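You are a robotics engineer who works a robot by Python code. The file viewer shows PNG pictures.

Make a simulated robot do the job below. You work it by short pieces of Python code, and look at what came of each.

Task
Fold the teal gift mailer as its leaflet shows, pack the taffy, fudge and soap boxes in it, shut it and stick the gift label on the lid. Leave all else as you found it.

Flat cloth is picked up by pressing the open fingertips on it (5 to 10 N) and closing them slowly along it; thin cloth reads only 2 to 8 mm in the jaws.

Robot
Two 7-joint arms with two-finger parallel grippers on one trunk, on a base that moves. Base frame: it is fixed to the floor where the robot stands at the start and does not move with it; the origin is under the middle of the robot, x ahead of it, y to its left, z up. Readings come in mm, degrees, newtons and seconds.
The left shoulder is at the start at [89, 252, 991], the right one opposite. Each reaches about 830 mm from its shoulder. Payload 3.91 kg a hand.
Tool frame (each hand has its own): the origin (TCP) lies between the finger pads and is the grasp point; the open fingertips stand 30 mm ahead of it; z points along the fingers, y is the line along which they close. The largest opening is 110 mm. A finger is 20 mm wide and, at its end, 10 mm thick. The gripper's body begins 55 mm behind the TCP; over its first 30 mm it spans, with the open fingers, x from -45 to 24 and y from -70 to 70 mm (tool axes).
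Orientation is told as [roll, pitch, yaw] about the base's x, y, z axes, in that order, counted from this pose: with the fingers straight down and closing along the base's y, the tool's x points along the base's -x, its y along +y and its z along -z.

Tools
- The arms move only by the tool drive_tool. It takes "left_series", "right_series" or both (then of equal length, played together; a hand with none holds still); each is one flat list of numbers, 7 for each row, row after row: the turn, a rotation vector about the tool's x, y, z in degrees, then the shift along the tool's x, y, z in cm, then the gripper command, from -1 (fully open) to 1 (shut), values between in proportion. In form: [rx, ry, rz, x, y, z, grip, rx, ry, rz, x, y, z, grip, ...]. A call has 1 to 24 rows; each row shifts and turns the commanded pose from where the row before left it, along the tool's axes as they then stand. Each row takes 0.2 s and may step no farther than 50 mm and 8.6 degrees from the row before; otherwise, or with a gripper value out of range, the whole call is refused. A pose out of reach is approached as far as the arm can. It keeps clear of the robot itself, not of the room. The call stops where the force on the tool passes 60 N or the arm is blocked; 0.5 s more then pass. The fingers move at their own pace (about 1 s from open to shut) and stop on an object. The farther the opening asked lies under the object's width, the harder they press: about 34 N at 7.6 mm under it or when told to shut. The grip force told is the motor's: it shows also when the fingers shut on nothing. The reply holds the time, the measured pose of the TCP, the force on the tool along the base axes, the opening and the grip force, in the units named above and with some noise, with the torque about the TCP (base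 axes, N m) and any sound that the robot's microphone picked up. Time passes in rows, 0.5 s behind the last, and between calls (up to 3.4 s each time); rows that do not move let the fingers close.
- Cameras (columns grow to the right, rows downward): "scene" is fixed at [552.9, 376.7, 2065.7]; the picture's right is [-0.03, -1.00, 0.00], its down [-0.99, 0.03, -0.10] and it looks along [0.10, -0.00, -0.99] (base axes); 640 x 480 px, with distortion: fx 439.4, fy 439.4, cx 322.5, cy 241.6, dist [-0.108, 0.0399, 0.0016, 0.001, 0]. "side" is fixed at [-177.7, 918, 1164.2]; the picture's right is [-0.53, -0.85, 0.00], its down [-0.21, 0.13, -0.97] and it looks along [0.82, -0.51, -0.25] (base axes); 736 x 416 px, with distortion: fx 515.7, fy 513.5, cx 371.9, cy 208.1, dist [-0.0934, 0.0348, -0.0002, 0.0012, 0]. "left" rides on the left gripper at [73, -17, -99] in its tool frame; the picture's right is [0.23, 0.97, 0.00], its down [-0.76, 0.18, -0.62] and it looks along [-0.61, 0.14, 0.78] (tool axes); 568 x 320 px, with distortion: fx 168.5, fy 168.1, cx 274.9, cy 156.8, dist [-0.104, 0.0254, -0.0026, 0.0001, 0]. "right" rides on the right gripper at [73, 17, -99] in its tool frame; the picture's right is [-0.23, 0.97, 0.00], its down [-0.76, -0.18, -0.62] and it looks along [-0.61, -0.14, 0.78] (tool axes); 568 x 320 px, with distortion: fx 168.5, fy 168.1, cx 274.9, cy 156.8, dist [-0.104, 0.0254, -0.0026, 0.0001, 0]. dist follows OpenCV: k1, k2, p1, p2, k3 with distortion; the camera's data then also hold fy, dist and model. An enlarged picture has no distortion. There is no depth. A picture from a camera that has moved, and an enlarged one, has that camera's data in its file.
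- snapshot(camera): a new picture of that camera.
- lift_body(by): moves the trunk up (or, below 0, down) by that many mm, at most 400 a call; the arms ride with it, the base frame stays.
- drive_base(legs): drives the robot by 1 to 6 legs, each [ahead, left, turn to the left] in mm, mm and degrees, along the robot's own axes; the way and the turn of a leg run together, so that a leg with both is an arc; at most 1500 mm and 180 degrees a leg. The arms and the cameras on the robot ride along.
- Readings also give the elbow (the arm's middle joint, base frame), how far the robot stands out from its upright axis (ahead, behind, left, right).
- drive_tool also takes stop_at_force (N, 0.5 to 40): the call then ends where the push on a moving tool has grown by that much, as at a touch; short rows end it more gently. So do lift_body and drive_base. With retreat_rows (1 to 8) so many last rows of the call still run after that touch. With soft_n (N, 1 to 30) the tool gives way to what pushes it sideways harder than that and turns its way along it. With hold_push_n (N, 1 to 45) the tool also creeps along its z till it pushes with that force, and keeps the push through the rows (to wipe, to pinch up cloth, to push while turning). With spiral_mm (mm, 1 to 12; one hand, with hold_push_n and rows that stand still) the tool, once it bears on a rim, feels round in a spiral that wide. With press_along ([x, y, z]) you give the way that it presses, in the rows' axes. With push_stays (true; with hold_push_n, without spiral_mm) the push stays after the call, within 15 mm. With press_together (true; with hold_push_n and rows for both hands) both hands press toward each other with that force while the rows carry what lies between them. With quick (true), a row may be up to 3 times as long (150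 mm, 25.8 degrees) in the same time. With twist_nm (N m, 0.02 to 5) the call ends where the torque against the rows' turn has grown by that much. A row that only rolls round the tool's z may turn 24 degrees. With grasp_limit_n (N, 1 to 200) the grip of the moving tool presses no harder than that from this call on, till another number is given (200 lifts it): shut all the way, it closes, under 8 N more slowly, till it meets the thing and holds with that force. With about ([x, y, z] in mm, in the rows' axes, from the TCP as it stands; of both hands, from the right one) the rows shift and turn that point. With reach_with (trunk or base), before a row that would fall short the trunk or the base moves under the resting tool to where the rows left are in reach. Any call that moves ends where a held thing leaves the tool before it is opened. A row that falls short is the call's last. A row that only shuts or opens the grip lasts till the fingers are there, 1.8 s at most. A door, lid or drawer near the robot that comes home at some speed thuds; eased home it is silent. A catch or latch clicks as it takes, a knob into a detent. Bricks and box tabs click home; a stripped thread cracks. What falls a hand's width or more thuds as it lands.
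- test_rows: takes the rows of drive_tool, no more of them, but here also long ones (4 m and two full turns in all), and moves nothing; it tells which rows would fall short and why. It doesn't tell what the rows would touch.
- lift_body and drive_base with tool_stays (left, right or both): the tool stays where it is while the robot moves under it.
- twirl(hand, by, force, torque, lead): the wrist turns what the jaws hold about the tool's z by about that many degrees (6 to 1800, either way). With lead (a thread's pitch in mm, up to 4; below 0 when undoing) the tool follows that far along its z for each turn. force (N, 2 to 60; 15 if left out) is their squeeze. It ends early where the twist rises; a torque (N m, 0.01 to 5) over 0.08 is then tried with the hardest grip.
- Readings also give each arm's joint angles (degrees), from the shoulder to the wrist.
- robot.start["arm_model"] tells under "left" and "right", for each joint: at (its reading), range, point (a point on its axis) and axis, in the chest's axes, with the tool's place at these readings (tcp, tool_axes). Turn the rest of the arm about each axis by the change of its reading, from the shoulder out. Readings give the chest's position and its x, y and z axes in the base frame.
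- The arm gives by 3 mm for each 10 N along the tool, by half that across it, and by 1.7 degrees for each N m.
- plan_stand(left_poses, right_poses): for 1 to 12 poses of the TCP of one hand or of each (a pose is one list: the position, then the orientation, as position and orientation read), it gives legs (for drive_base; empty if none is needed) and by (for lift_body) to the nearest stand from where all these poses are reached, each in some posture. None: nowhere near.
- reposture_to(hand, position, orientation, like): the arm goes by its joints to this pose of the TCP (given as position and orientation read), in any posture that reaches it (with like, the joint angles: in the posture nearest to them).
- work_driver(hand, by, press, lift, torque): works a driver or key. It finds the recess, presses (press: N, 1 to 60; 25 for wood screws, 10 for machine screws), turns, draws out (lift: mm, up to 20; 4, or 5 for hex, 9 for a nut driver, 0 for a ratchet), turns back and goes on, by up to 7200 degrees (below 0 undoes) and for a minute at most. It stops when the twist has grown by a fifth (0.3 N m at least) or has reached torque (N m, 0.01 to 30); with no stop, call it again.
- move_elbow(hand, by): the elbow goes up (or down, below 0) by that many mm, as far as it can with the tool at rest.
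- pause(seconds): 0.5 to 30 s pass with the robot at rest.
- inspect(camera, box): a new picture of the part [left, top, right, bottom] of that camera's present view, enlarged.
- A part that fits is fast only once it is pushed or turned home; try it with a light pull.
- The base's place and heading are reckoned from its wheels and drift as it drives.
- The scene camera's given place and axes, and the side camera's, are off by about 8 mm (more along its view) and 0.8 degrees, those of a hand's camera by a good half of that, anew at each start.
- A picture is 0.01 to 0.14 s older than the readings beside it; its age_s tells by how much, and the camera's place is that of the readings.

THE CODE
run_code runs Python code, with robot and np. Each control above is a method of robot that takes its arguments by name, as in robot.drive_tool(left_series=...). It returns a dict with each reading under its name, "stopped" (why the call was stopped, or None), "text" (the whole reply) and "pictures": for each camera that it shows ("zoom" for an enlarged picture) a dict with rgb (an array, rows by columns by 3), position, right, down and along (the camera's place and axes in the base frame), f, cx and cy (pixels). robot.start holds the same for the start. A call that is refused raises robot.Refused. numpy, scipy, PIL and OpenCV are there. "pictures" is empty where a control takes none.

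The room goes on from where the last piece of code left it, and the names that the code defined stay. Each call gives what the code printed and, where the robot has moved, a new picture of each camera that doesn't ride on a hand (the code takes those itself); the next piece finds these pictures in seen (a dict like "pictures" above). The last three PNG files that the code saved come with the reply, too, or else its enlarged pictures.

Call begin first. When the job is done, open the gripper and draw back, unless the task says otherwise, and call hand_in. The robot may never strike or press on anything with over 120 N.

Request:
begin()

```text
The code runs in /workdir/runs/start0.
time_s: 0.0
left_position: [412.9, 434.1, 1029.1]
left_orientation: [0.0, 0.0, 0.1]
left_contact_force: [-1.0, 0.4, -0.4]
left_moment: [0.0, 0.03, 0.0]
left_finger_gap: 110.1
left_grip_force: 0.1
left_joint angles: [29.0, 115.2, 29.3, 105.8, 120.4, -101.7, 27.2]
left_elbow: [136.4, 543.9, 1141.3]
right_position: [495.9, 49.7, 1058.0]
right_orientation: [0.0, 0.0, 0.0]
right_contact_force: [-0.7, -0.4, -0.6]
right_moment: [-0.02, -0.02, -0.02]
right_finger_gap: 109.7
right_grip_force: 0.0
right_joint angles: [145.7, -2.6, -69.3, 66.7, -78.6, 115.2, -104.6]
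right_elbow: [401.3, -208.1, 1110.8]
trunk travel left (down, up): [-250.0, 264.0]
robot x, y, heading: [1.8, 1.8, 0.2]
stands out: [541.0, 321.0, 624.0, 312.0]
chest position: [72.9, -0.4, 1003.6]
chest axes: [[0.8068, 0.0, -0.5908], [0.0, 1.0, 0.0], [0.5908, 0.0, 0.8068]]
at 0 s; pictures: scene, side
```

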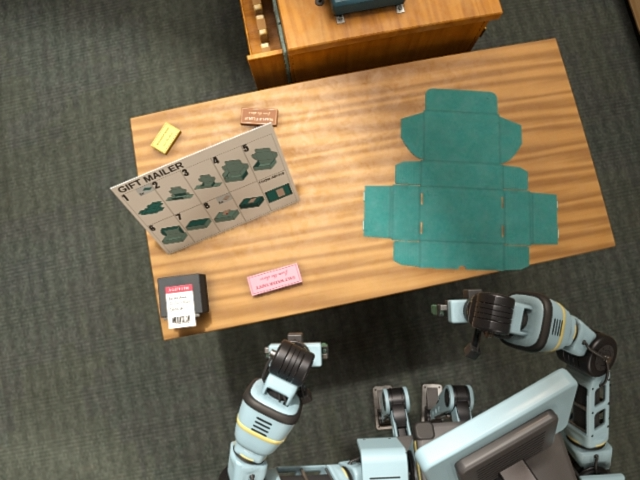

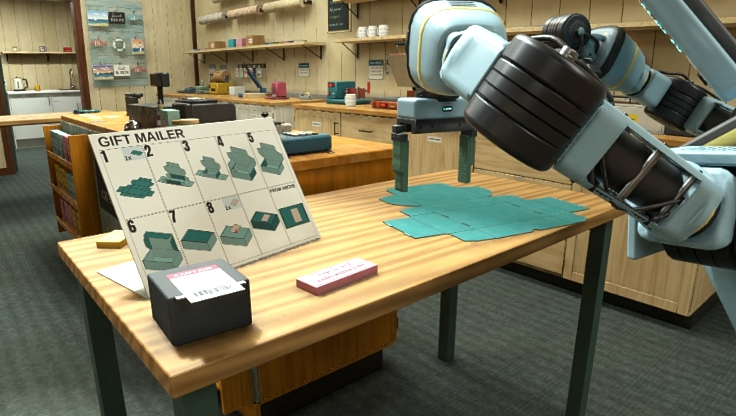

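```python
from PIL import Image
import cv2, json
print(robot.start.keys())
def save(p,name,scale=1):
    im=Image.fromarray(np.asarray(p['rgb']).astype(np.uint8))
    if scale!=1: im=im.resize((int(im.width*scale),int(im.height*scale)),Image.LANCZOS)
    im.save(name)
r=robot.inspect(camera='side',box=[80,110,330,290]); print(r['text']); save(r['pictures']['zoom'],'a.png')
print({k:v for k,v in r['pictures']['zoom'].items() if k!='rgb'}, r['pictures']['zoom']['rgb'].shape)
r=robot.inspect(camera='scene',box=[100,110,310,270]); save(r['pictures']['zoom'],'b.png')
r=robot.inspect(camera='scene',box=[340,70,580,290]); save(r['pictures']['zoom'],'c.png')
print(robot.start['arm_model'])
```

```text
dict_keys(['stopped', 'text', 'time_s', 'left_position', 'left_orientation', 'left_contact_force', 'left_moment', 'left_finger_gap', 'left_grip_force', 'left_joint angles', 'left_elbow', 'right_position', 'right_orientation', 'right_contact_force', 'right_moment', 'right_finger_gap', 'right_grip_force', 'right_joint angles', 'right_elbow', 'trunk travel left (down, up)', 'robot x, y, heading', 'stands out', 'chest position', 'chest axes', 'pictures', 'arm_model'])
2.23 times; it has an f, cx and cy of its own
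{'position': array([-177.7,  918. , 1164.2]), 'right': array([-0.5254, -0.8509,  0.    ]), 'down': array([-0.2138,  0.132 , -0.9679]), 'along': array([ 0.8236, -0.5085, -0.2512]), 'f': 1149.2, 'cx': 750.9, 'cy': 226.5, 'age_s': 0.049} (416, 736, 3)
{'left': {'at': [28.96, 115.15, 29.32, 105.79, 120.37, -101.68, 27.19], 'range': [[-66.0, 170.0], [-23.0, 147.0], [-147.0, 147.0], [2.0, 144.0], [-164.0, 164.0], [-115.0, 115.0], [-172.0, 172.0]], 'point': [[20.0, 182.0, 0.0], [20.0, 252.0, 0.0], [-0.5, 342.4, 37.1], [-32.1, 547.0, 148.1], [23.8, 527.5, 232.1], [145.7, 434.2, 373.8], [178.3, 434.3, 329.4]], 'axis': [[0.0, -1.0, 0.0], [0.8749, 0.0, 0.4842], [0.2058, -0.9052, -0.3719], [0.8106, 0.3706, -0.4534], [-0.5835, 0.4465, -0.6783], [-0.3676, -0.89, -0.2697], [-0.591, -0.0003, 0.8067]], 'slides': [False, False, False, False, False, False, False], 'tcp': [258.0, 434.3, 220.5], 'tool_axes': [[-0.8067, -0.0011, -0.591], [-0.0011, 1.0, -0.0004], [0.591, 0.0003, -0.8067]]}, 'right': {'at': [145.69, -2.6, -69.26, 66.72, -78.61, 115.16, -104.56], 'range': [[-66.0, 170.0], [-23.0, 147.0], [-147.0, 147.0], [2.0, 144.0], [-164.0, 164.0], [-115.0, 115.0], [-172.0, 172.0]], 'point': [[20.0, -182.0, 0.0], [20.0, -252.0, 0.0], [76.2, -247.5, 82.4], [197.9, -208.9, 279.6], [210.5, -132.6, 347.3], [196.2, 50.4, 447.0], [228.8, 50.4, 402.6]], 'axis': [[0.0, -1.0, 0.0], [0.826, 0.0, -0.5636], [0.5631, 0.0454, 0.8252], [-0.7634, -0.3538, 0.5404], [-0.0682, 0.8761, 0.4773], [-0.7804, 0.2512, -0.5726], [0.5915, 0.0, -0.8063]], 'slides': [False, False, False, False, False, False, False], 'tcp': [308.6, 50.4, 293.8], 'tool_axes': [[-0.8063, -0.0001, -0.5915], [-0.0001, 1.0, -0.0001], [0.5915, 0.0, -0.8063]]}}
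at 0 s; pictures: a.png, b.png, c.png
```

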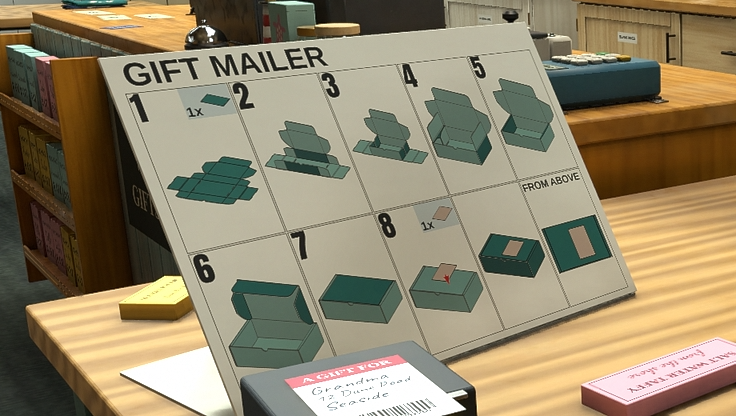

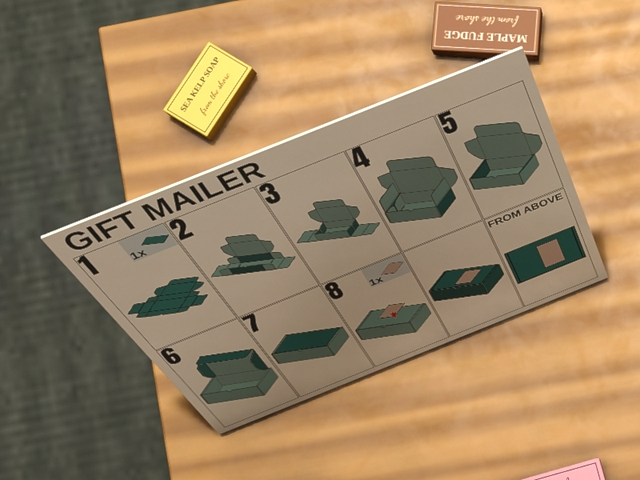

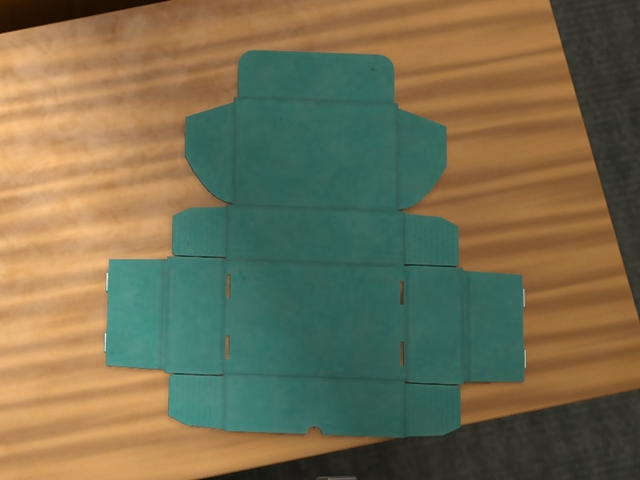

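```python
def zoom(cam,box,name,scale=1):
    r=robot.inspect(camera=cam,box=box); p=r['pictures']['zoom']; save(p,name,scale); return p
zoom('side',[110,135,230,210],'a.png',1.5)
zoom('side',[200,125,320,200],'b.png',1.5)
zoom('side',[130,195,250,270],'c.png',1.5)
```

```text
at 0 s; pictures: a.png, b.png, c.png
```

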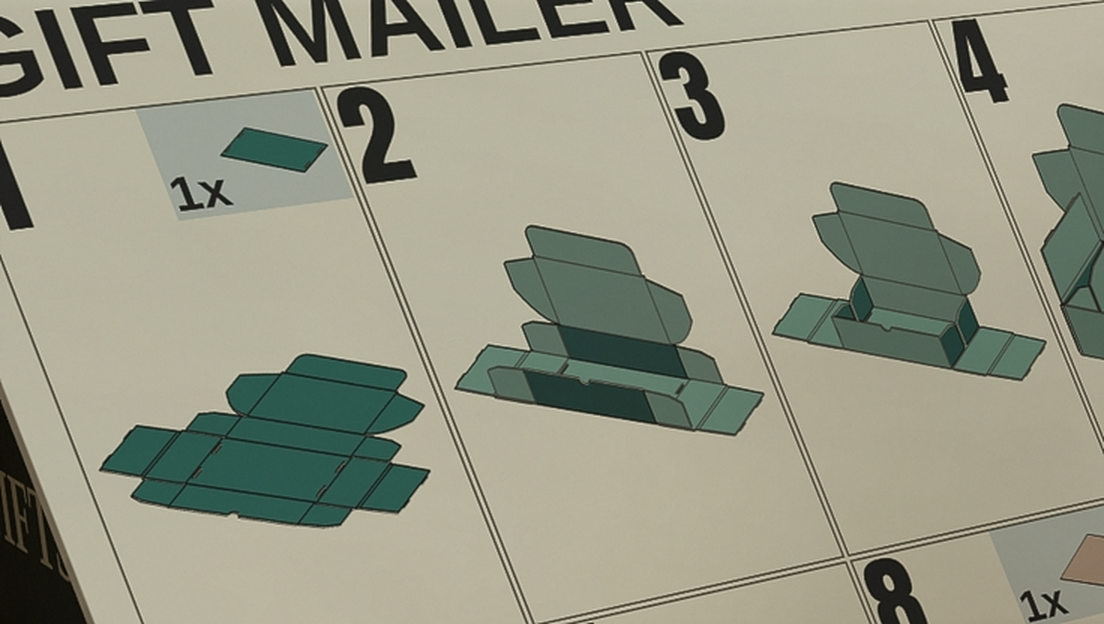

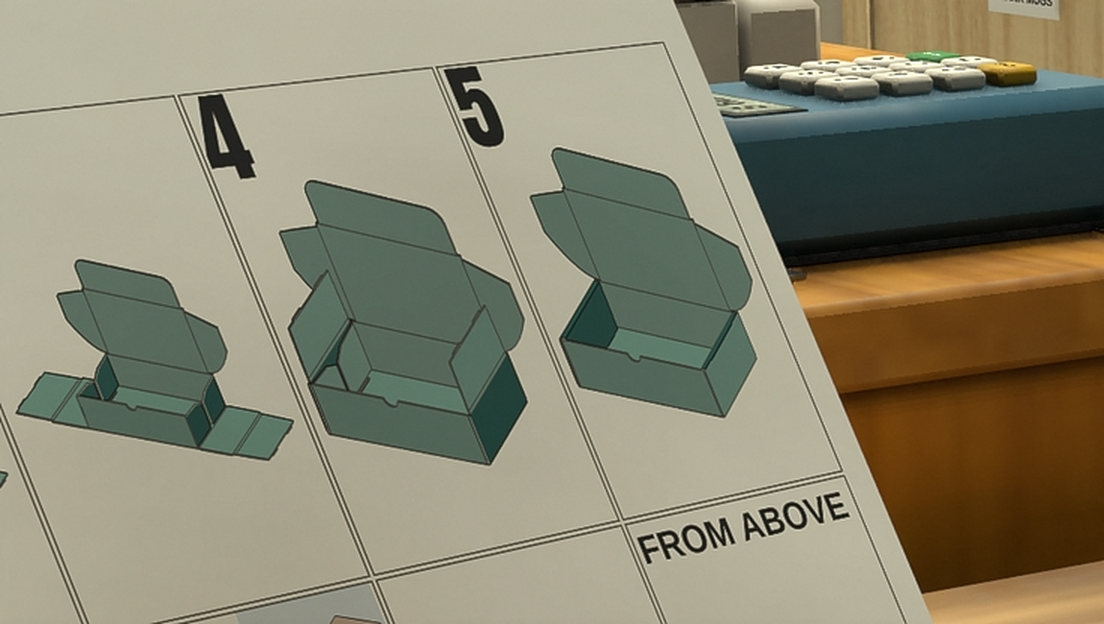

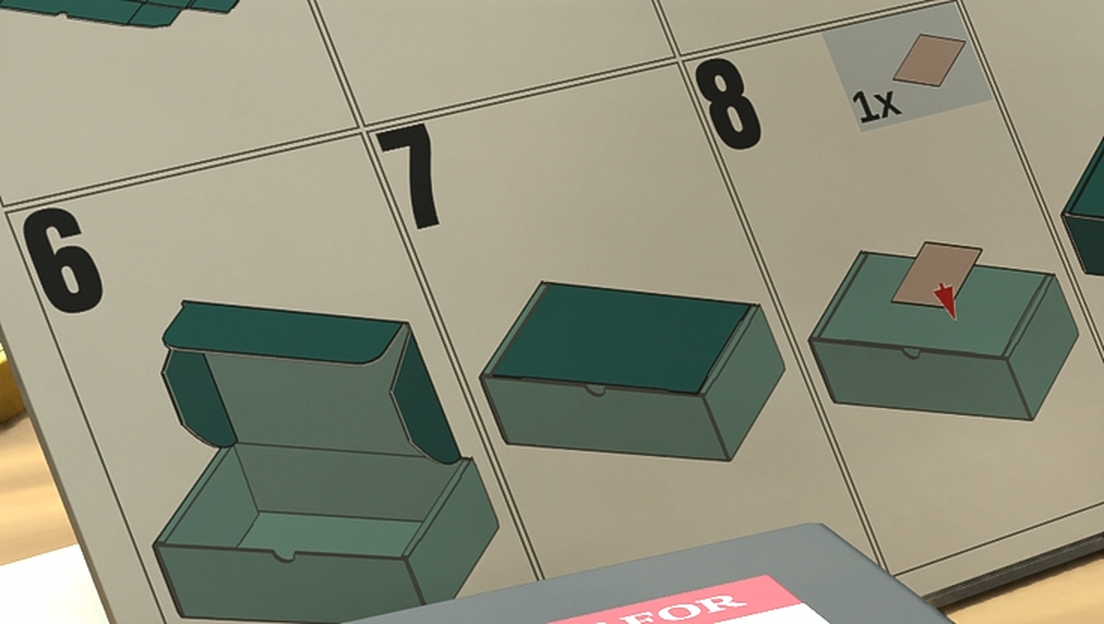

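```python
zoom('side',[210,180,330,255],'a.png',1.5)
zoom('side',[130,245,280,350],'b.png',1.5)
zoom('scene',[140,260,240,340],'c.png',1.5)
```

```text
at 0 s; pictures: a.png, b.png, c.png
```

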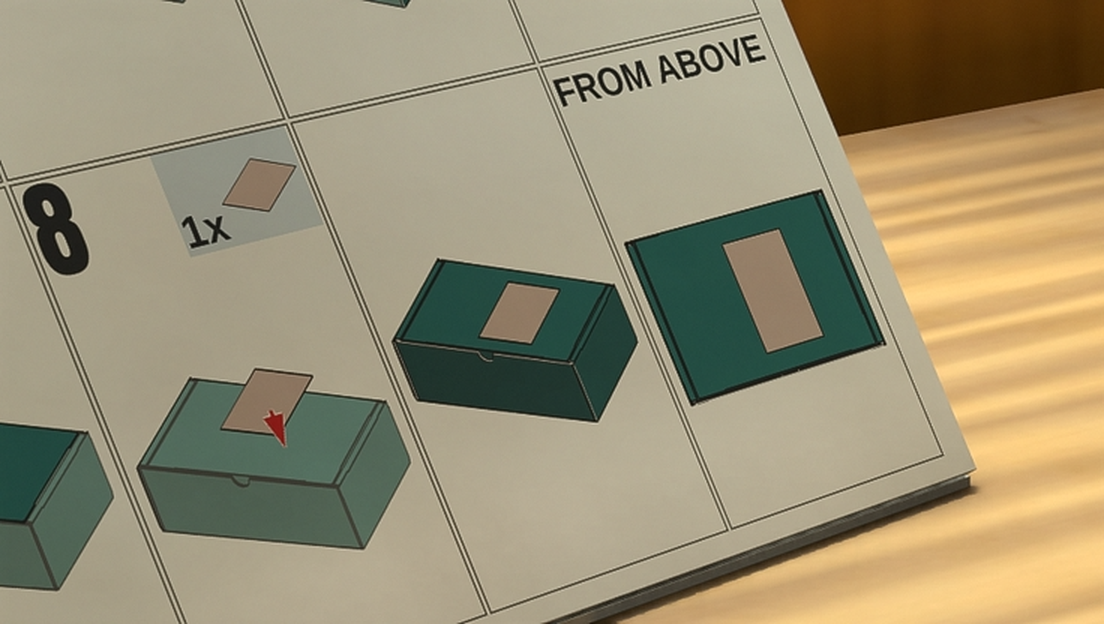

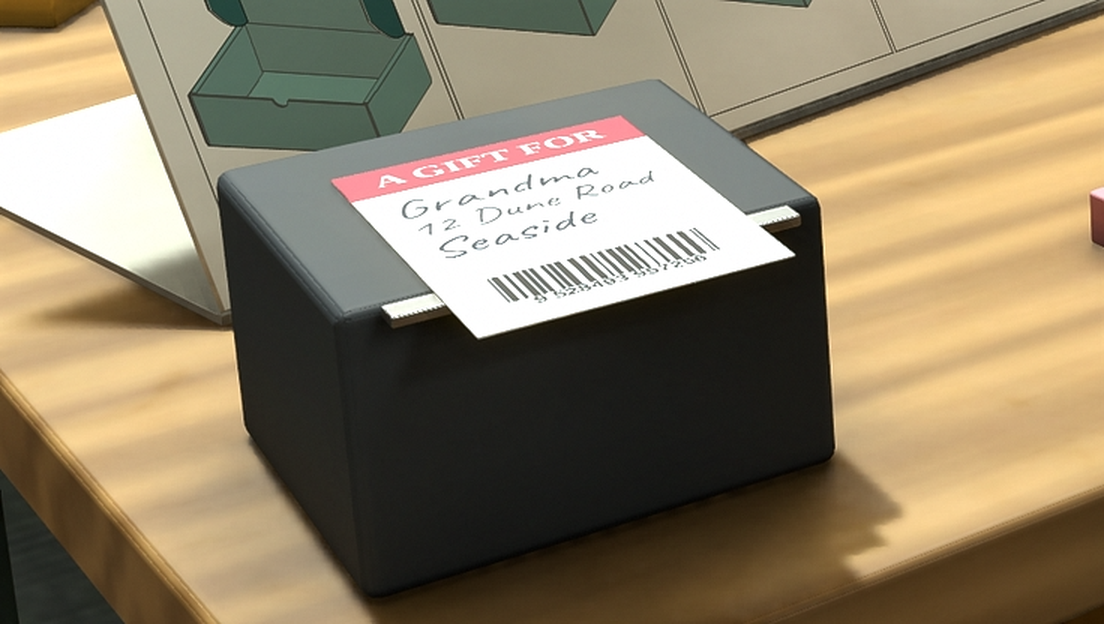

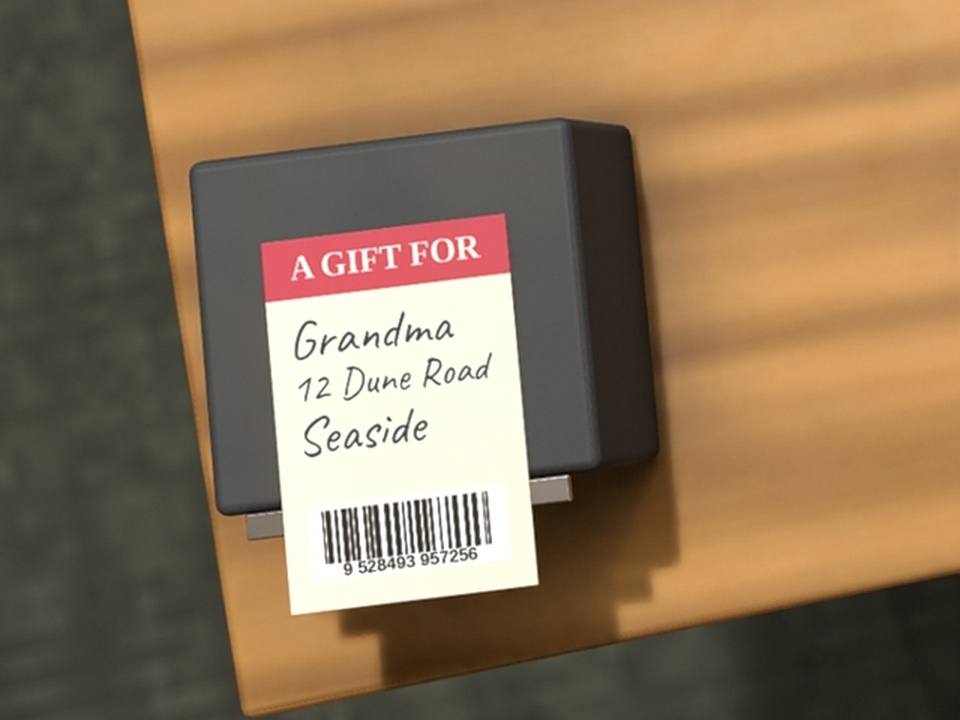

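```python
from scipy.spatial.transform import Rotation as Rot
np.set_printoptions(precision=1,suppress=True,linewidth=160)
def ray(p,u,v):
    f=p['f']; fy=p.get('fy',f)
    if p.get('dist') is not None:
        K=np.array([[f,0,p['cx']],[0,fy,p['cy']],[0,0,1]])
        xy=cv2.undistortPointsIter(np.array([[[u,v]]],float),K,np.array(p['dist'],float),None,None,(cv2.TERM_CRITERIA_COUNT,50,0))[0,0]
    else: xy=np.array([(u-p['cx'])/f,(v-p['cy'])/fy])
    d=np.array(p['along'])+xy[0]*np.array(p['right'])+xy[1]*np.array(p['down'])
    return np.array(p['position'],float),d/np.linalg.norm(d)
def onz(p,u,v,z):
    o,d=ray(p,u,v); return o+d*(z-o[2])/d[2]
def proj(p,X):
    X=np.atleast_2d(np.array(X,float))-np.array(p['position'])
    c=np.stack([X@np.array(p['right']),X@np.array(p['down']),X@np.array(p['along'])],1)
    f=p['f']; fy=p.get('fy',f)
    K=np.array([[f,0,p['cx']],[0,fy,p['cy']],[0,0,1]])
    dist=np.array(p['dist'],float) if p.get('dist') is not None else np.zeros(5)
    return cv2.projectPoints(c,np.zeros(3),np.zeros(3),K,dist)[0][:,0]
def tri(*obs):
    A=np.zeros((3,3));b=np.zeros(3);rs=[]
    for p,u,v in obs:
        o,d=ray(p,u,v);M=np.eye(3)-np.outer(d,d);A+=M;b+=M@o;rs.append((o,M))
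    X=np.linalg.solve(A,b); return X,[round(float(np.linalg.norm(M@(X-o))),1) for o,M in rs]
S0=robot.start['pictures']['scene']; D0=robot.start['pictures']['side']
print({k:v for k,v in S0.items() if k!='rgb'})
print(tri((S0,163,339),(D0,171,379)), tri((S0,131,118),(D0,58,242)))
print(tri((S0,393,260),(D0,466,242)))
z1=zoom('scene',[355,170,485,275],'a.png',1.5)
z2=zoom('scene',[440,170,570,275],'b.png',1.5)
z3=zoom('side',[370,165,610,260],'c.png',1.5)
```

```text
{'position': array([ 552.9,  376.7, 2065.7]), 'right': array([-0., -1.,  0.]), 'down': array([-1. ,  0. , -0.1]), 'along': array([ 0.1, -0. , -1. ]), 'f': 439.4, 'cx': 322.5, 'cy': 241.6, 'fy': 439.4, 'dist': array([-0.1,  0. ,  0. ,  0. ,  0. ]), 'model': 'radial', 'age_s': 0.043}
(array([417. , 841.1, 804. ]), [0.5, 0.5]) (array([1083.4,  951.9,  809.6]), [7.6, 7.6])
(array([624.3, 175.2, 808.8]), [4.3, 4.3])
at 0 s; pictures: a.png, b.png, c.png
```

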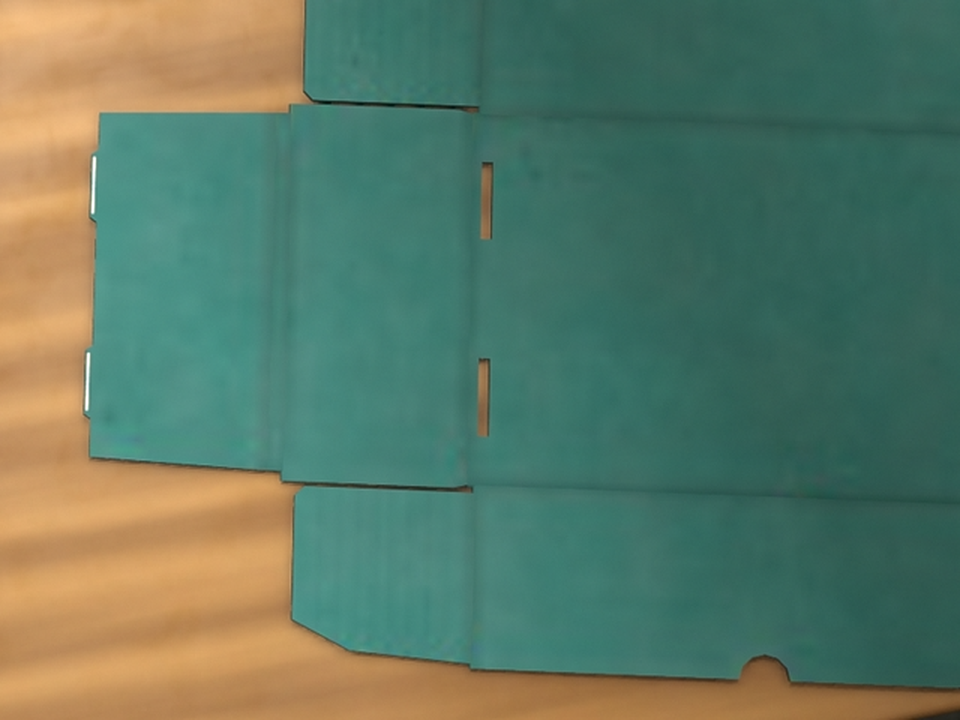

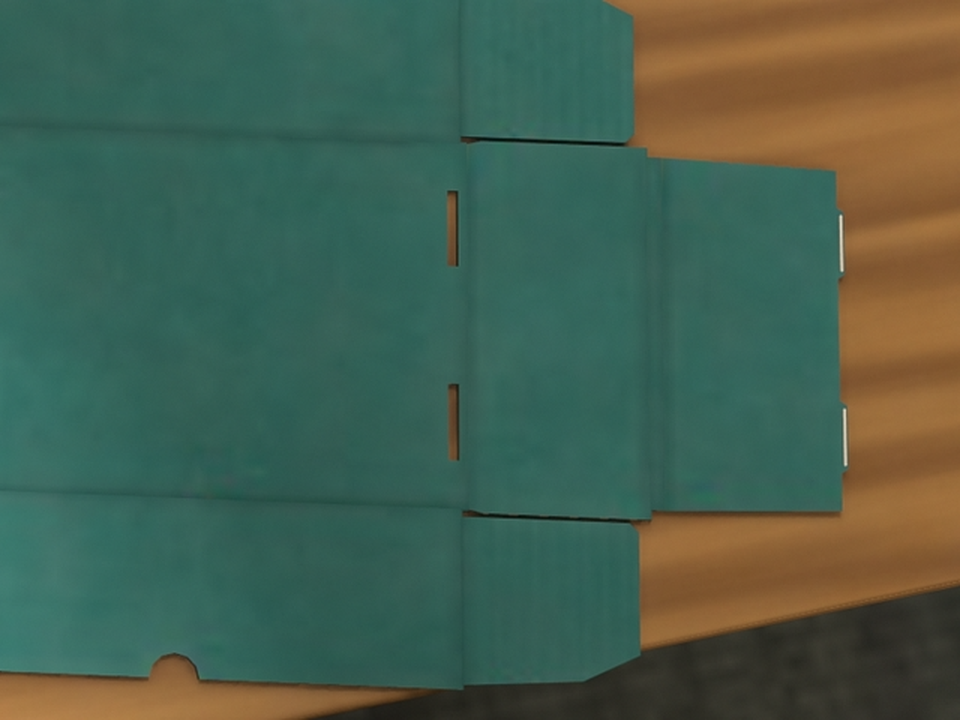

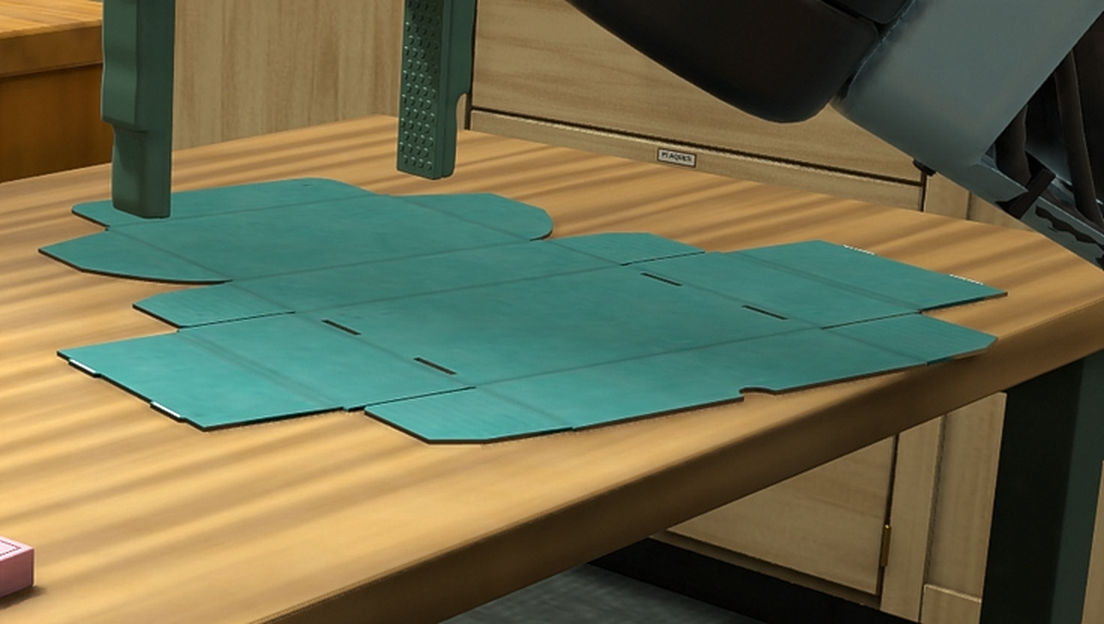

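```python
ZT=805
def P(p,pts,s=1.0,z=None):
    return np.array([onz(p,(u+.5)/s-.5,(v+.5)/s-.5,ZT+2 if z is None else z) for u,v in pts])
pts=dict(tabL=(85,380),innerL_f=(90,457),innerL_b=(100,113),outL_f=(282,481),outL_b=(289,104),baseL_f=(470,487),baseL_b=(477,112),frontL=(471,668),earL1=(292,618),earL2=(350,651),earL0=(295,490),slotL1a=(487,163),slotL1b=(486,238),slotL2a=(484,359),slotL2b=(483,436),notch=(765,655))
for k,v in pts.items(): print(k,P(z1,[v],1.5)[0])
pts=dict(innerR_f=(841,511),innerR_b=(835,171),outR_f=(650,519),outR_b=(647,148),baseR_f=(465,511),baseR_b=(465,141),frontR=(463,688),ear=(639,655),slot=(453,191),slotb=(453,460))
for k,v in pts.items(): print(k,P(z2,[v],1.5)[0])
z4=zoom('scene',[390,80,540,195],'a.png',1.5)
for c in ['left','right']:
    r=robot.snapshot(camera=c); save(r['pictures'][c],c+'.png',2)
print(P(S0,[(163,339),(131,118),(556,39),(615,246)]))
```

```text
tabL [726.  254.1 807. ]
innerL_f [692.8 253.4 807. ]
innerL_b [842.1 242.5 807. ]
outL_f [679.7 172.  807. ]
outL_b [843.3 160.7 807. ]
baseL_f [674.3  92.  807. ]
baseL_b [836.9  79.6 807. ]
frontL [597.3  96.  807. ]
earL1 [621.1 170.7 807. ]
earL2 [606.2 146.8 807. ]
earL0 [675.6 166.7 807. ]
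slotL1a [814.4  76.6 807. ]
slotL1b [781.7  78.9 807. ]
slotL2a [729.2  82.8 807. ]
slotL2b [696.   85.2 807. ]
notch [598.4 -29.  807. ]
innerR_f [ 650.  -322.2  807. ]
innerR_b [ 799.7 -333.1  807. ]
outR_f [ 649.4 -239.   807. ]
outR_b [ 812.8 -251.5  807. ]
baseR_f [ 655.6 -159.1  807. ]
baseR_b [ 818.7 -171.8  807. ]
frontR [ 579.2 -152.3  807. ]
ear [ 590.7 -229.4  807. ]
slot [ 796.6 -164.8  807. ]
slotb [ 678.1 -155.6  807. ]
[[ 417.2  839.5  807. ]
 [1082.3  944.7  807. ]
 [1304.7 -391.7  807. ]
 [ 639.1 -503.9  807. ]]
at 0 s; pictures: a.png, left.png, right.png
```

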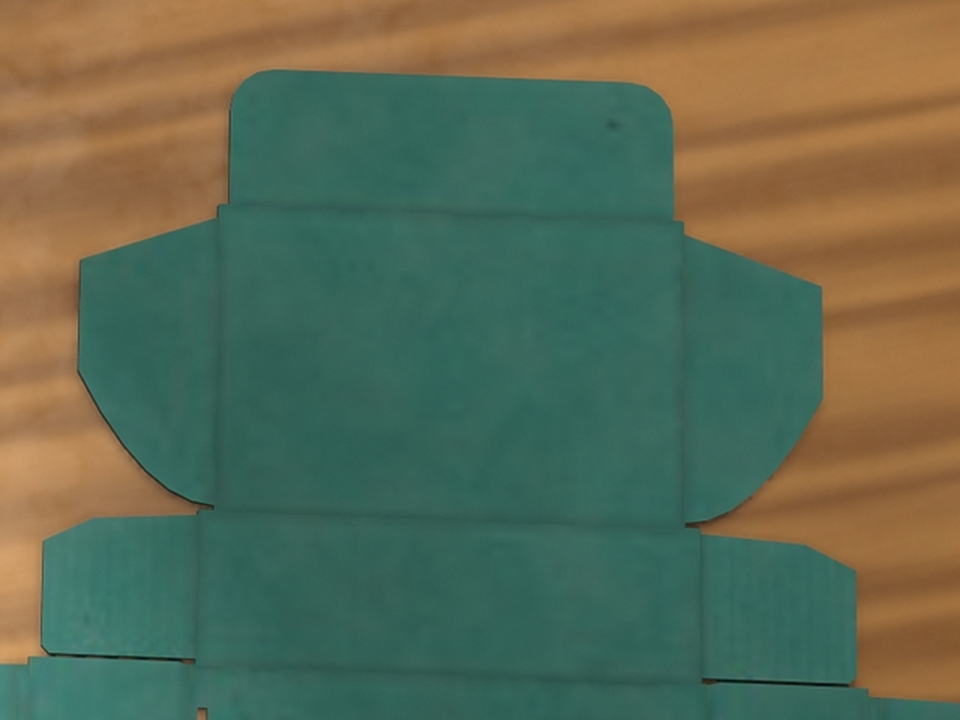

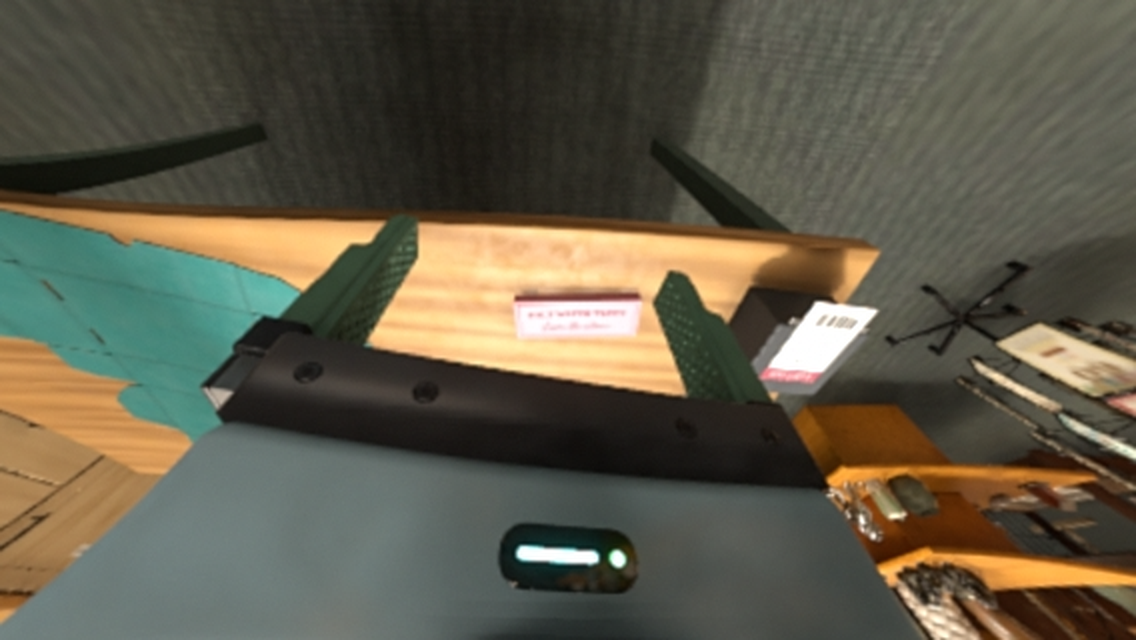

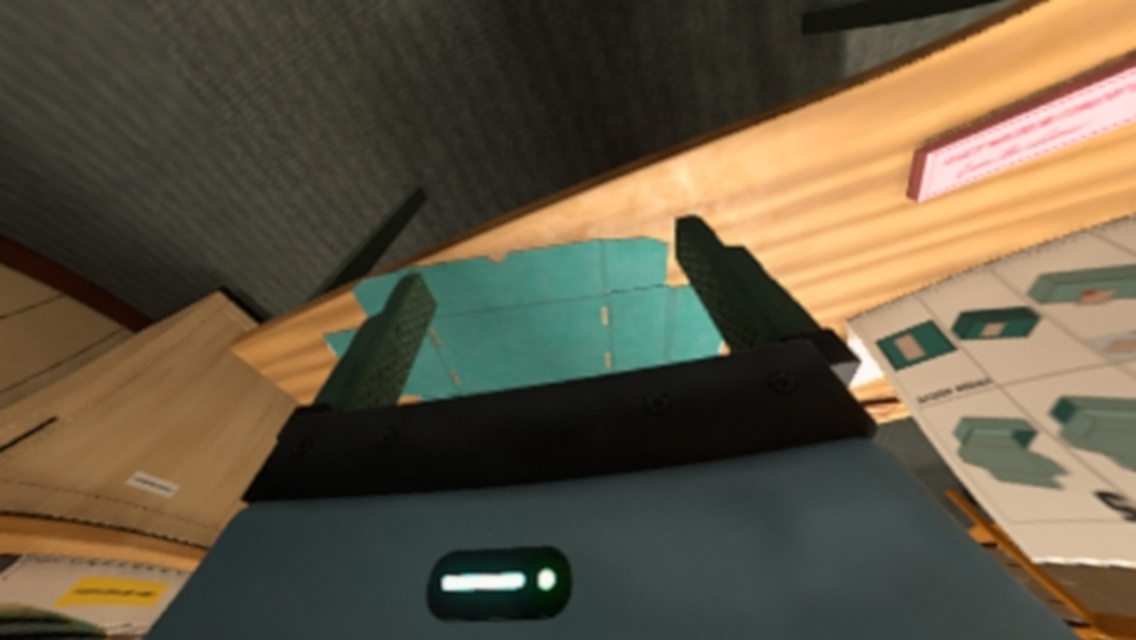

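```python
print('leaflet TL',tri((S0,110,187),(D0,89,136)),'TR',tri((S0,272,124),(D0,271,117)),'BR',tri((S0,300,201),(D0,320,237)))
print('BL',onz(S0,165,254,ZT))
pts=dict(lidL_f=(218,205),lidR_f=(683,222),lidL_b=(213,509),lidR_b=(686,526),backL=(198,511),backR=(701,529),tuckL=(231,105),tuckR=(672,120),tuckTop=(450,76),flapL1=(80,261),flapL2=(78,371),flapR1=(822,287),flapR2=(823,398),earL=(43,540),earL2=(95,518),earL3=(42,648),baseL=(194,661),baseR=(703,683))
c0=np.array([746.4,-39.8,807]); a0=np.radians(-4.35)
for k,v in pts.items():
    X=P(z4,[v],1.5)[0]; print(k,X,Rot.from_euler('z',-a0).apply(X-c0))
R0=np.diag([-1.,1,-1])
def RO(rpy): return Rot.from_euler('xyz',rpy,degrees=True).as_matrix()@R0
def OR(R): return Rot.from_matrix(R@R0).as_euler('xyz',degrees=True)
last=dict(robot.start)
G={'left':-1.0,'right':-1.0}
def upd(r):
    global last
    for k,v in r.items():
        if k not in('pictures',): last[k]=v
    return r
def pose(h): return np.array(last[h+'_position'],float),RO(last[h+'_orientation'])
def gcmd(gap): return float(np.clip(1-2*gap/110.,-1,1))
def st(hs=('left','right')):
    for h in hs: print(h,'p',np.array(last[h+'_position']),'o',np.array(last[h+'_orientation']),'F',np.array(last[h+'_contact_force']),'gap',last[h+'_finger_gap'],'gf',last[h+'_grip_force'],'J',np.round(last[h+'_joint angles']).astype(int))
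def rows_from(p,R,seq):
    out=[]
    for (q,Q,g) in seq:
        rv=Rot.from_matrix(R.T@Q).as_rotvec(degrees=True); d=R.T@(np.array(q)-p)/10
        out.append(list(rv)+list(d)+[g]); p,R=np.array(q,float),Q
    return out
def interp(p,R,q,Q,n,g0,g1=None):
    rv=Rot.from_matrix(R.T@Q).as_rotvec()
    if g1 is None: g1=g0
    return [(p+(np.array(q)-p)*i/n,R@Rot.from_rotvec(rv*i/n).as_matrix(),g0+(g1-g0)*i/n) for i in range(1,n+1)]
p,R=pose('left'); q=p+[-20,-130,20]; Q=RO([0,0,-20])
rows=rows_from(p,R,interp(p,R,q,Q,5,-1))
r=upd(robot.drive_tool(left_series=[float(x) for x in np.ravel(rows)])); print(r['text']); print(q); print(r.keys())
```

```text
leaflet TL (array([ 803.7,  876.3, 1068.2]), [2.4, 2.4]) TR (array([ 941. ,  488.9, 1071.7]), [6.5, 6.5]) BR (array([804.4, 439. , 814.9]), [6.5, 6.5])
BL [661.7 832.9 805. ]
lidL_f [1070.4   53.8  807. ] [315.9 117.9   0. ]
lidR_f [1053.5 -178.5  807. ] [ 316.7 -115.    -0. ]
lidL_b [914.5  65.4 807. ] [159.6 117.6   0. ]
lidR_b [ 897.8 -168.1  807. ] [ 160.6 -116.4    0. ]
backL [913.7  72.9 807. ] [158.3 125.    0. ]
backR [ 896.  -175.4  807. ] [ 159.4 -123.8    0. ]
tuckL [1122.3   44.2  807. ] [368.4 112.3   0. ]
tuckR [1106.8 -177.   807. ] [ 369.7 -109.5    0. ]
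tuckTop [1133.7  -67.   807. ] [388.2   2.3   0. ]
flapL1 [1043.7  124.5  807. ] [284.  186.4   0. ]
flapL2 [987.1 128.5 807. ] [227.3 186.1   0. ]
flapR1 [1017.5 -245.3  807. ] [ 285.9 -184.4    0. ]
flapR2 [ 960.5 -241.2  807. ] [ 228.7 -184.5    0. ]
earL [901.7 150.3 807. ] [140.4 201.4   0. ]
earL2 [911.9 124.  807. ] [152.6 175.9   0. ]
earL3 [847.3 153.6 807. ] [ 86.  200.5   0. ]
baseL [838.2  79.2 807. ] [ 82.5 125.6   0. ]
baseR [ 818.5 -170.4  807. ] [  81.8 -124.7    0. ]
time_s: 1.5
left_position: [391.4, 305.8, 1047.8]
left_orientation: [0.1, 0.0, -19.9]
left_contact_force: [-0.3, -0.4, -1.0]
left_moment: [0.0, -0.01, 0.0]
left_finger_gap: 110.1
left_grip_force: 0.1
left_joint angles: [24.1, 127.7, 40.7, 115.5, 133.3, -93.2, 24.6]
left_elbow: [157.1, 501.6, 1202.1]
right_position: [495.8, 49.7, 1058.0]
right_orientation: [0.0, 0.0, 0.0]
right_contact_force: [0.5, -0.9, 0.7]
right_moment: [-0.02, -0.02, 0.0]
right_finger_gap: 109.7
right_grip_force: 0.0
right_joint angles: [145.7, -2.6, -69.3, 66.7, -78.6, 115.2, -104.6]
right_elbow: [401.3, -208.1, 1110.8]
left joints allow a turn about the tool's z of: [210.0, -160.0]
trunk travel left (down, up): [-250.0, 264.0]
robot x, y, heading: [1.8, 1.8, 0.2]
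stands out: [541.0, 321.0, 584.0, 312.0]
chest position: [72.9, -0.5, 1003.6]
chest axes: [[0.8068, 0.0, -0.5908], [0.0, 1.0, 0.0], [0.5908, 0.0, 0.8068]]
[ 392.9  304.1 1049.1]
dict_keys(['stopped', 'text', 'time_s', 'left_position', 'left_orientation', 'left_contact_force', 'left_moment', 'left_finger_gap', 'left_grip_force', 'left_joint angles', 'left_elbow', 'right_position', 'right_orientation', 'right_contact_force', 'right_moment', 'right_finger_gap', 'right_grip_force', 'right_joint angles', 'right_elbow', "left joints allow a turn about the tool's z of", 'trunk travel left (down, up)', 'robot x, y, heading', 'stands out', 'chest position', 'chest axes', 'pictures'])
at 2 s; pictures: scene, side
```

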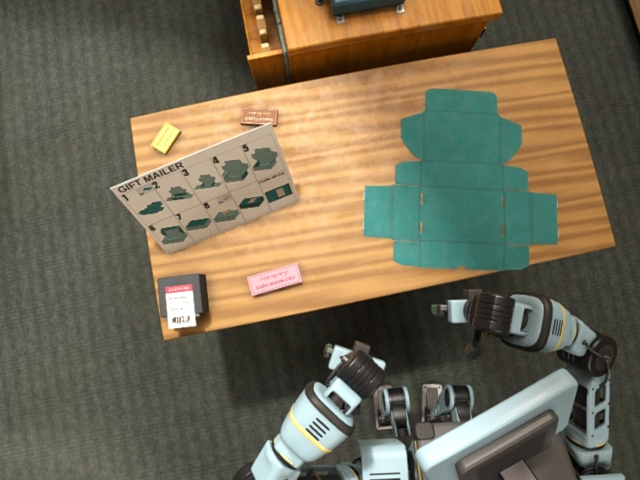

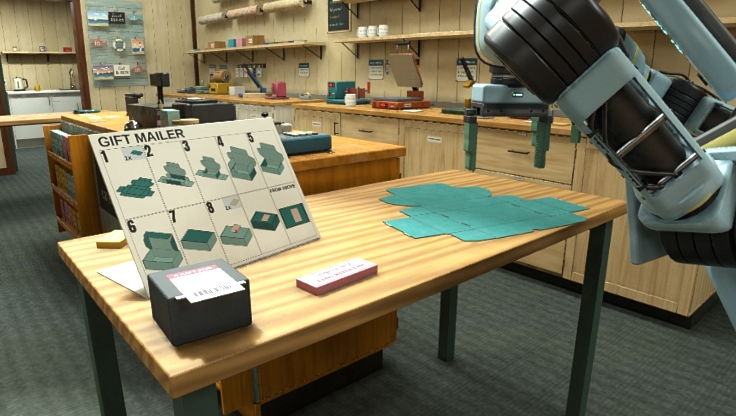

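```python
AM=robot.start['arm_model']
def fk_chest(h,q):
    m=AM[h]; T=np.eye(4); pts=[]
    for i in range(7):
        a=np.array(m['axis'][i]);a=a/np.linalg.norm(a);p=np.array(m['point'][i])
        pts.append((T@np.r_[p,1])[:3])
        Rr=Rot.from_rotvec(a*np.radians(q[i]-m['at'][i])).as_matrix()
        A=np.eye(4);A[:3,:3]=Rr;A[:3,3]=p-Rr@p;T=T@A
    return (T@np.r_[m['tcp'],1])[:3],T[:3,:3]@np.array(m['tool_axes']).T,np.array(pts)
def chest(): return np.array(last['chest position']),np.array(last['chest axes']).T
def fk(h,q,ch=None):
    c,C=ch or chest(); p,R,pts=fk_chest(h,q); return c+C@p,C@R,pts@C.T+c
from scipy.optimize import least_squares
def ik(h,p,R,q0,ch=None,w=0.02):
    rg=np.array(AM[h]['range']); q0=np.clip(q0,rg[:,0]+1.1,rg[:,1]-1.1)
    def f(q):
        a,A,_=fk(h,q,ch); return np.r_[a-p,3*Rot.from_matrix(R.T@A).as_rotvec(degrees=True),w*(q-q0)]
    s=least_squares(f,q0,bounds=(rg[:,0]+1,rg[:,1]-1)); return s.x,np.linalg.norm(s.fun[:6])
print(fk('left',last['left_joint angles'])[0],OR(fk('left',last['left_joint angles'])[1]))
r=upd(robot.lift_body(by=120)); print(r['text'])
for h in ['left','right']:
    for q in [[30,60,0,90,0,0,0],[30,60,30,90,0,0,0],[30,60,0,90,30,40,0],[30,60,0,90,0,0,30]]:
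        a,A,_=fk_chest(h,q); print(h,q,a,np.round(A[:,0],2)*10)
```

```text
[ 390.7  304.8 1048.5] [  0.3  -0.  -19.9]
time_s: 3.5
left_position: [392.0, 303.6, 1167.9]
left_orientation: [0.0, 0.0, -19.9]
left_contact_force: [0.8, 0.0, -0.8]
left_moment: [-0.02, -0.01, -0.04]
left_finger_gap: 110.1
left_grip_force: 0.0
left_joint angles: [17.5, 132.6, 36.5, 111.2, 135.4, -90.3, 20.0]
left_elbow: [141.9, 481.8, 1335.0]
right_position: [497.0, 49.6, 1176.1]
right_orientation: [0.0, 0.1, 0.0]
right_contact_force: [0.0, -0.5, 0.7]
right_moment: [0.0, 0.04, 0.0]
right_finger_gap: 109.7
right_grip_force: 0.3
right_joint angles: [140.0, -4.2, -70.6, 60.2, -79.6, 115.0, -109.8]
right_elbow: [376.3, -200.2, 1231.1]
trunk travel left (down, up): [-370.0, 144.0]
robot x, y, heading: [1.8, 1.8, 0.2]
stands out: [544.0, 301.0, 566.0, 311.0]
chest position: [51.8, -0.4, 1115.9]
chest axes: [[0.8718, -0.0001, -0.49], [0.0, 1.0, -0.0001], [0.49, 0.0, 0.8718]]
left [30, 60, 0, 90, 0, 0, 0] [567.3 566.3 106.6] [ 2.5  8.7 -4.3]
left [30, 60, 30, 90, 0, 0, 0] [391.9 698.1 269. ] [ 2.5  8.7 -4.3]
left [30, 60, 0, 90, 30, 40, 0] [476.  505.2 176. ] [ 8.9  3.8 -2.5]
left [30, 60, 0, 90, 0, 0, 30] [567.3 566.3 106.6] [ 4.3  5.  -7.5]
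right [30, 60, 0, 90, 0, 0, 0] [ 567.3 -566.3  106.5] [ 2.5 -8.7 -4.3]
right [30, 60, 30, 90, 0, 0, 0] [ 391.9 -698.1  268.9] [ 2.5 -8.7 -4.3]
right [30, 60, 0, 90, 30, 40, 0] [ 475.9 -505.3  175.9] [ 8.9 -3.8 -2.5]
right [30, 60, 0, 90, 0, 0, 30] [ 567.3 -566.3  106.5] [ 4.3 -5.  -7.5]
at 4 s; pictures: scene, side
```

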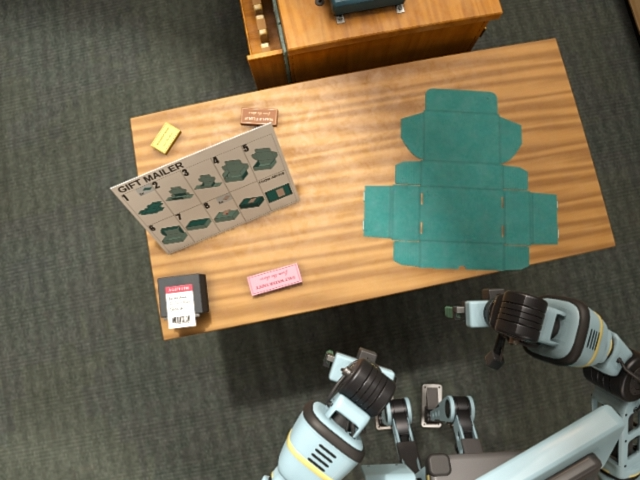

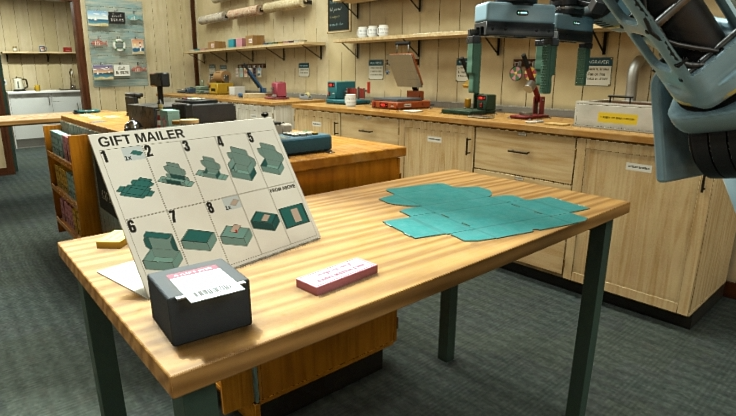

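```python
rng=np.random.default_rng(0)
def sols(h,p,R,ch=None,n=25):
    rg=np.array(AM[h]['range']); out=[]
    for i in range(n):
        q,e=ik(h,p,R,rng.uniform(rg[:,0],rg[:,1]),ch,w=1e-3)
        if e<1: out.append((min(np.min(q-rg[:,0]),np.min(rg[:,1]-q)),q,fk(h,q,ch)[2][3]))
    out.sort(key=lambda t:-t[0]); return out
import time; t=time.time()
for p,o in [([520,60,840],[0,0,0]),([520,60,840],[0,0,-90]),([520,60,950],[0,0,0]),([420,250,1050],[0,0,0])]:
    print(p,o)
    for m,q,e in sols('left',np.array(p),RO(o),n=16)[:8]: print('  ',round(m),np.round(q),np.round(e))
print(time.time()-t)
```

```text
[520, 60, 840] [0, 0, 0]
   40 [ 122.   18. -107.   90.  -87.   74. -109.] [ 394.  329. 1114.]
   37 [ 125.   18. -110.   90.  -85.   71. -109.] [ 395.  325. 1126.]
   23 [ 134.   13. -124.   90.  -73.   60. -112.] [ 392.  301. 1175.]
   17 [  99.   19.  -75.   90. -110.   98. -113.] [375. 331. 998.]
   9 [  91.   16.  -64.   90.   62. -106.   64.] [363. 317. 962.]
   1 [ 147.   -0. -146.   90.  134.  -43.   55.] [ 374.  232. 1241.]
   1 [  83.   11.  -52.   90.   50. -114.   58.] [346. 291. 923.]
[520, 60, 840] [0, 0, -90]
   8 [  89.   15.  -62.   90.   60. -107.  -27.] [360. 313. 954.]
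   1 [ 147.   -0. -146.   90.  -46.   43.  145.] [ 374.  232. 1241.]
   1 [  83.   11.  -52.   90.   50. -114.  -32.] [346. 291. 923.]
   1 [  83.   11.  -52.   90. -130.  114.  148.] [346. 291. 923.]
   1 [  83.   11.  -52.   90.   50. -114.  -32.] [346. 291. 923.]
[520, 60, 950] [0, 0, 0]
   33 [ 133.   20. -103.   91.  103.  -82.   69.] [ 385.  335. 1177.]
   33 [ 133.   20. -103.   91.  -77.   82. -111.] [ 385.  335. 1177.]
   31 [ 131.   20. -100.   91.  -79.   84. -110.] [ 387.  337. 1166.]
   26 [126.  20. -93.  91.  96. -89.  71.] [ 390.  340. 1142.]
   23 [ 147.   14. -122.   91.  119.  -67.   64.] [ 368.  307. 1246.]
   17 [117.  20. -81.  91.  88. -98.  71.] [ 392.  338. 1096.]
[420, 250, 1050] [0, 0, 0]
   19 [-16. 128.  60. 119. 117. -85.  59.] [ 238.  499. 1255.]
   14 [ 137.   56.  -86.  119.  108. -101.   65.] [ 270.  511. 1172.]
   12 [ 134.   56.  -83.  119.  107. -103.   66.] [ 273.  510. 1164.]
   9 [  1. 138.  38. 119. 127. -71.  50.] [ 211.  461. 1324.]
   1 [   8.  146.   27.  119.  -45.   63. -137.] [ 197.  426. 1361.]
   1 [  8. 146.  27. 119. 135. -63.  43.] [ 197.  426. 1361.]
   1 [ 169.   50. -125.  119.  -61.   82. -123.] [ 232.  493. 1271.]
   1 [ 116.   52.  -61.  119.  102. -114.   69.] [ 293.  499. 1109.]
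11.400195121765137
at 4 s; pictures: none, as the robot has not moved
```

```python
def repost(h,p,o,like):
    q,e=ik(h,np.array(p,float),RO(o),np.array(like,float)); print('ik',np.round(q),round(e,1))
    try:
        r=upd(robot.reposture_to(hand=h,position=[float(x) for x in p],orientation=[float(x) for x in o],like=[float(x) for x in q])); print(r['stopped']); st([h])
    except robot.Refused as ex: print('refused',ex)
NOM=[130,30,-100,95,100,-80,60]
repost('right',[440,-190,1060],[0,0,0],NOM)
repost('left',[440,190,1060],[0,0,0],NOM)
```

```text
ik [145.  45. -95. 113. 112. -95.  69.] 0.0
None
right p [ 439.2 -190.3 1060.1] o [0.  0.1 0.1] F [-0.3 -0.1 -0.7] gap 109.7 gf 0.0 J [142  45 -92 114 111 -96  69]
ik [145.  45. -95. 113. 112. -95.  69.] 0.0
None
left p [ 441.2  190.3 1059.5] o [ 0.1 -0.1  0. ] F [0.3 0.1 0.1] gap 110.1 gf 0.1 J [142  45 -91 113 110 -97  70]
at 15 s; pictures: scene, side
```

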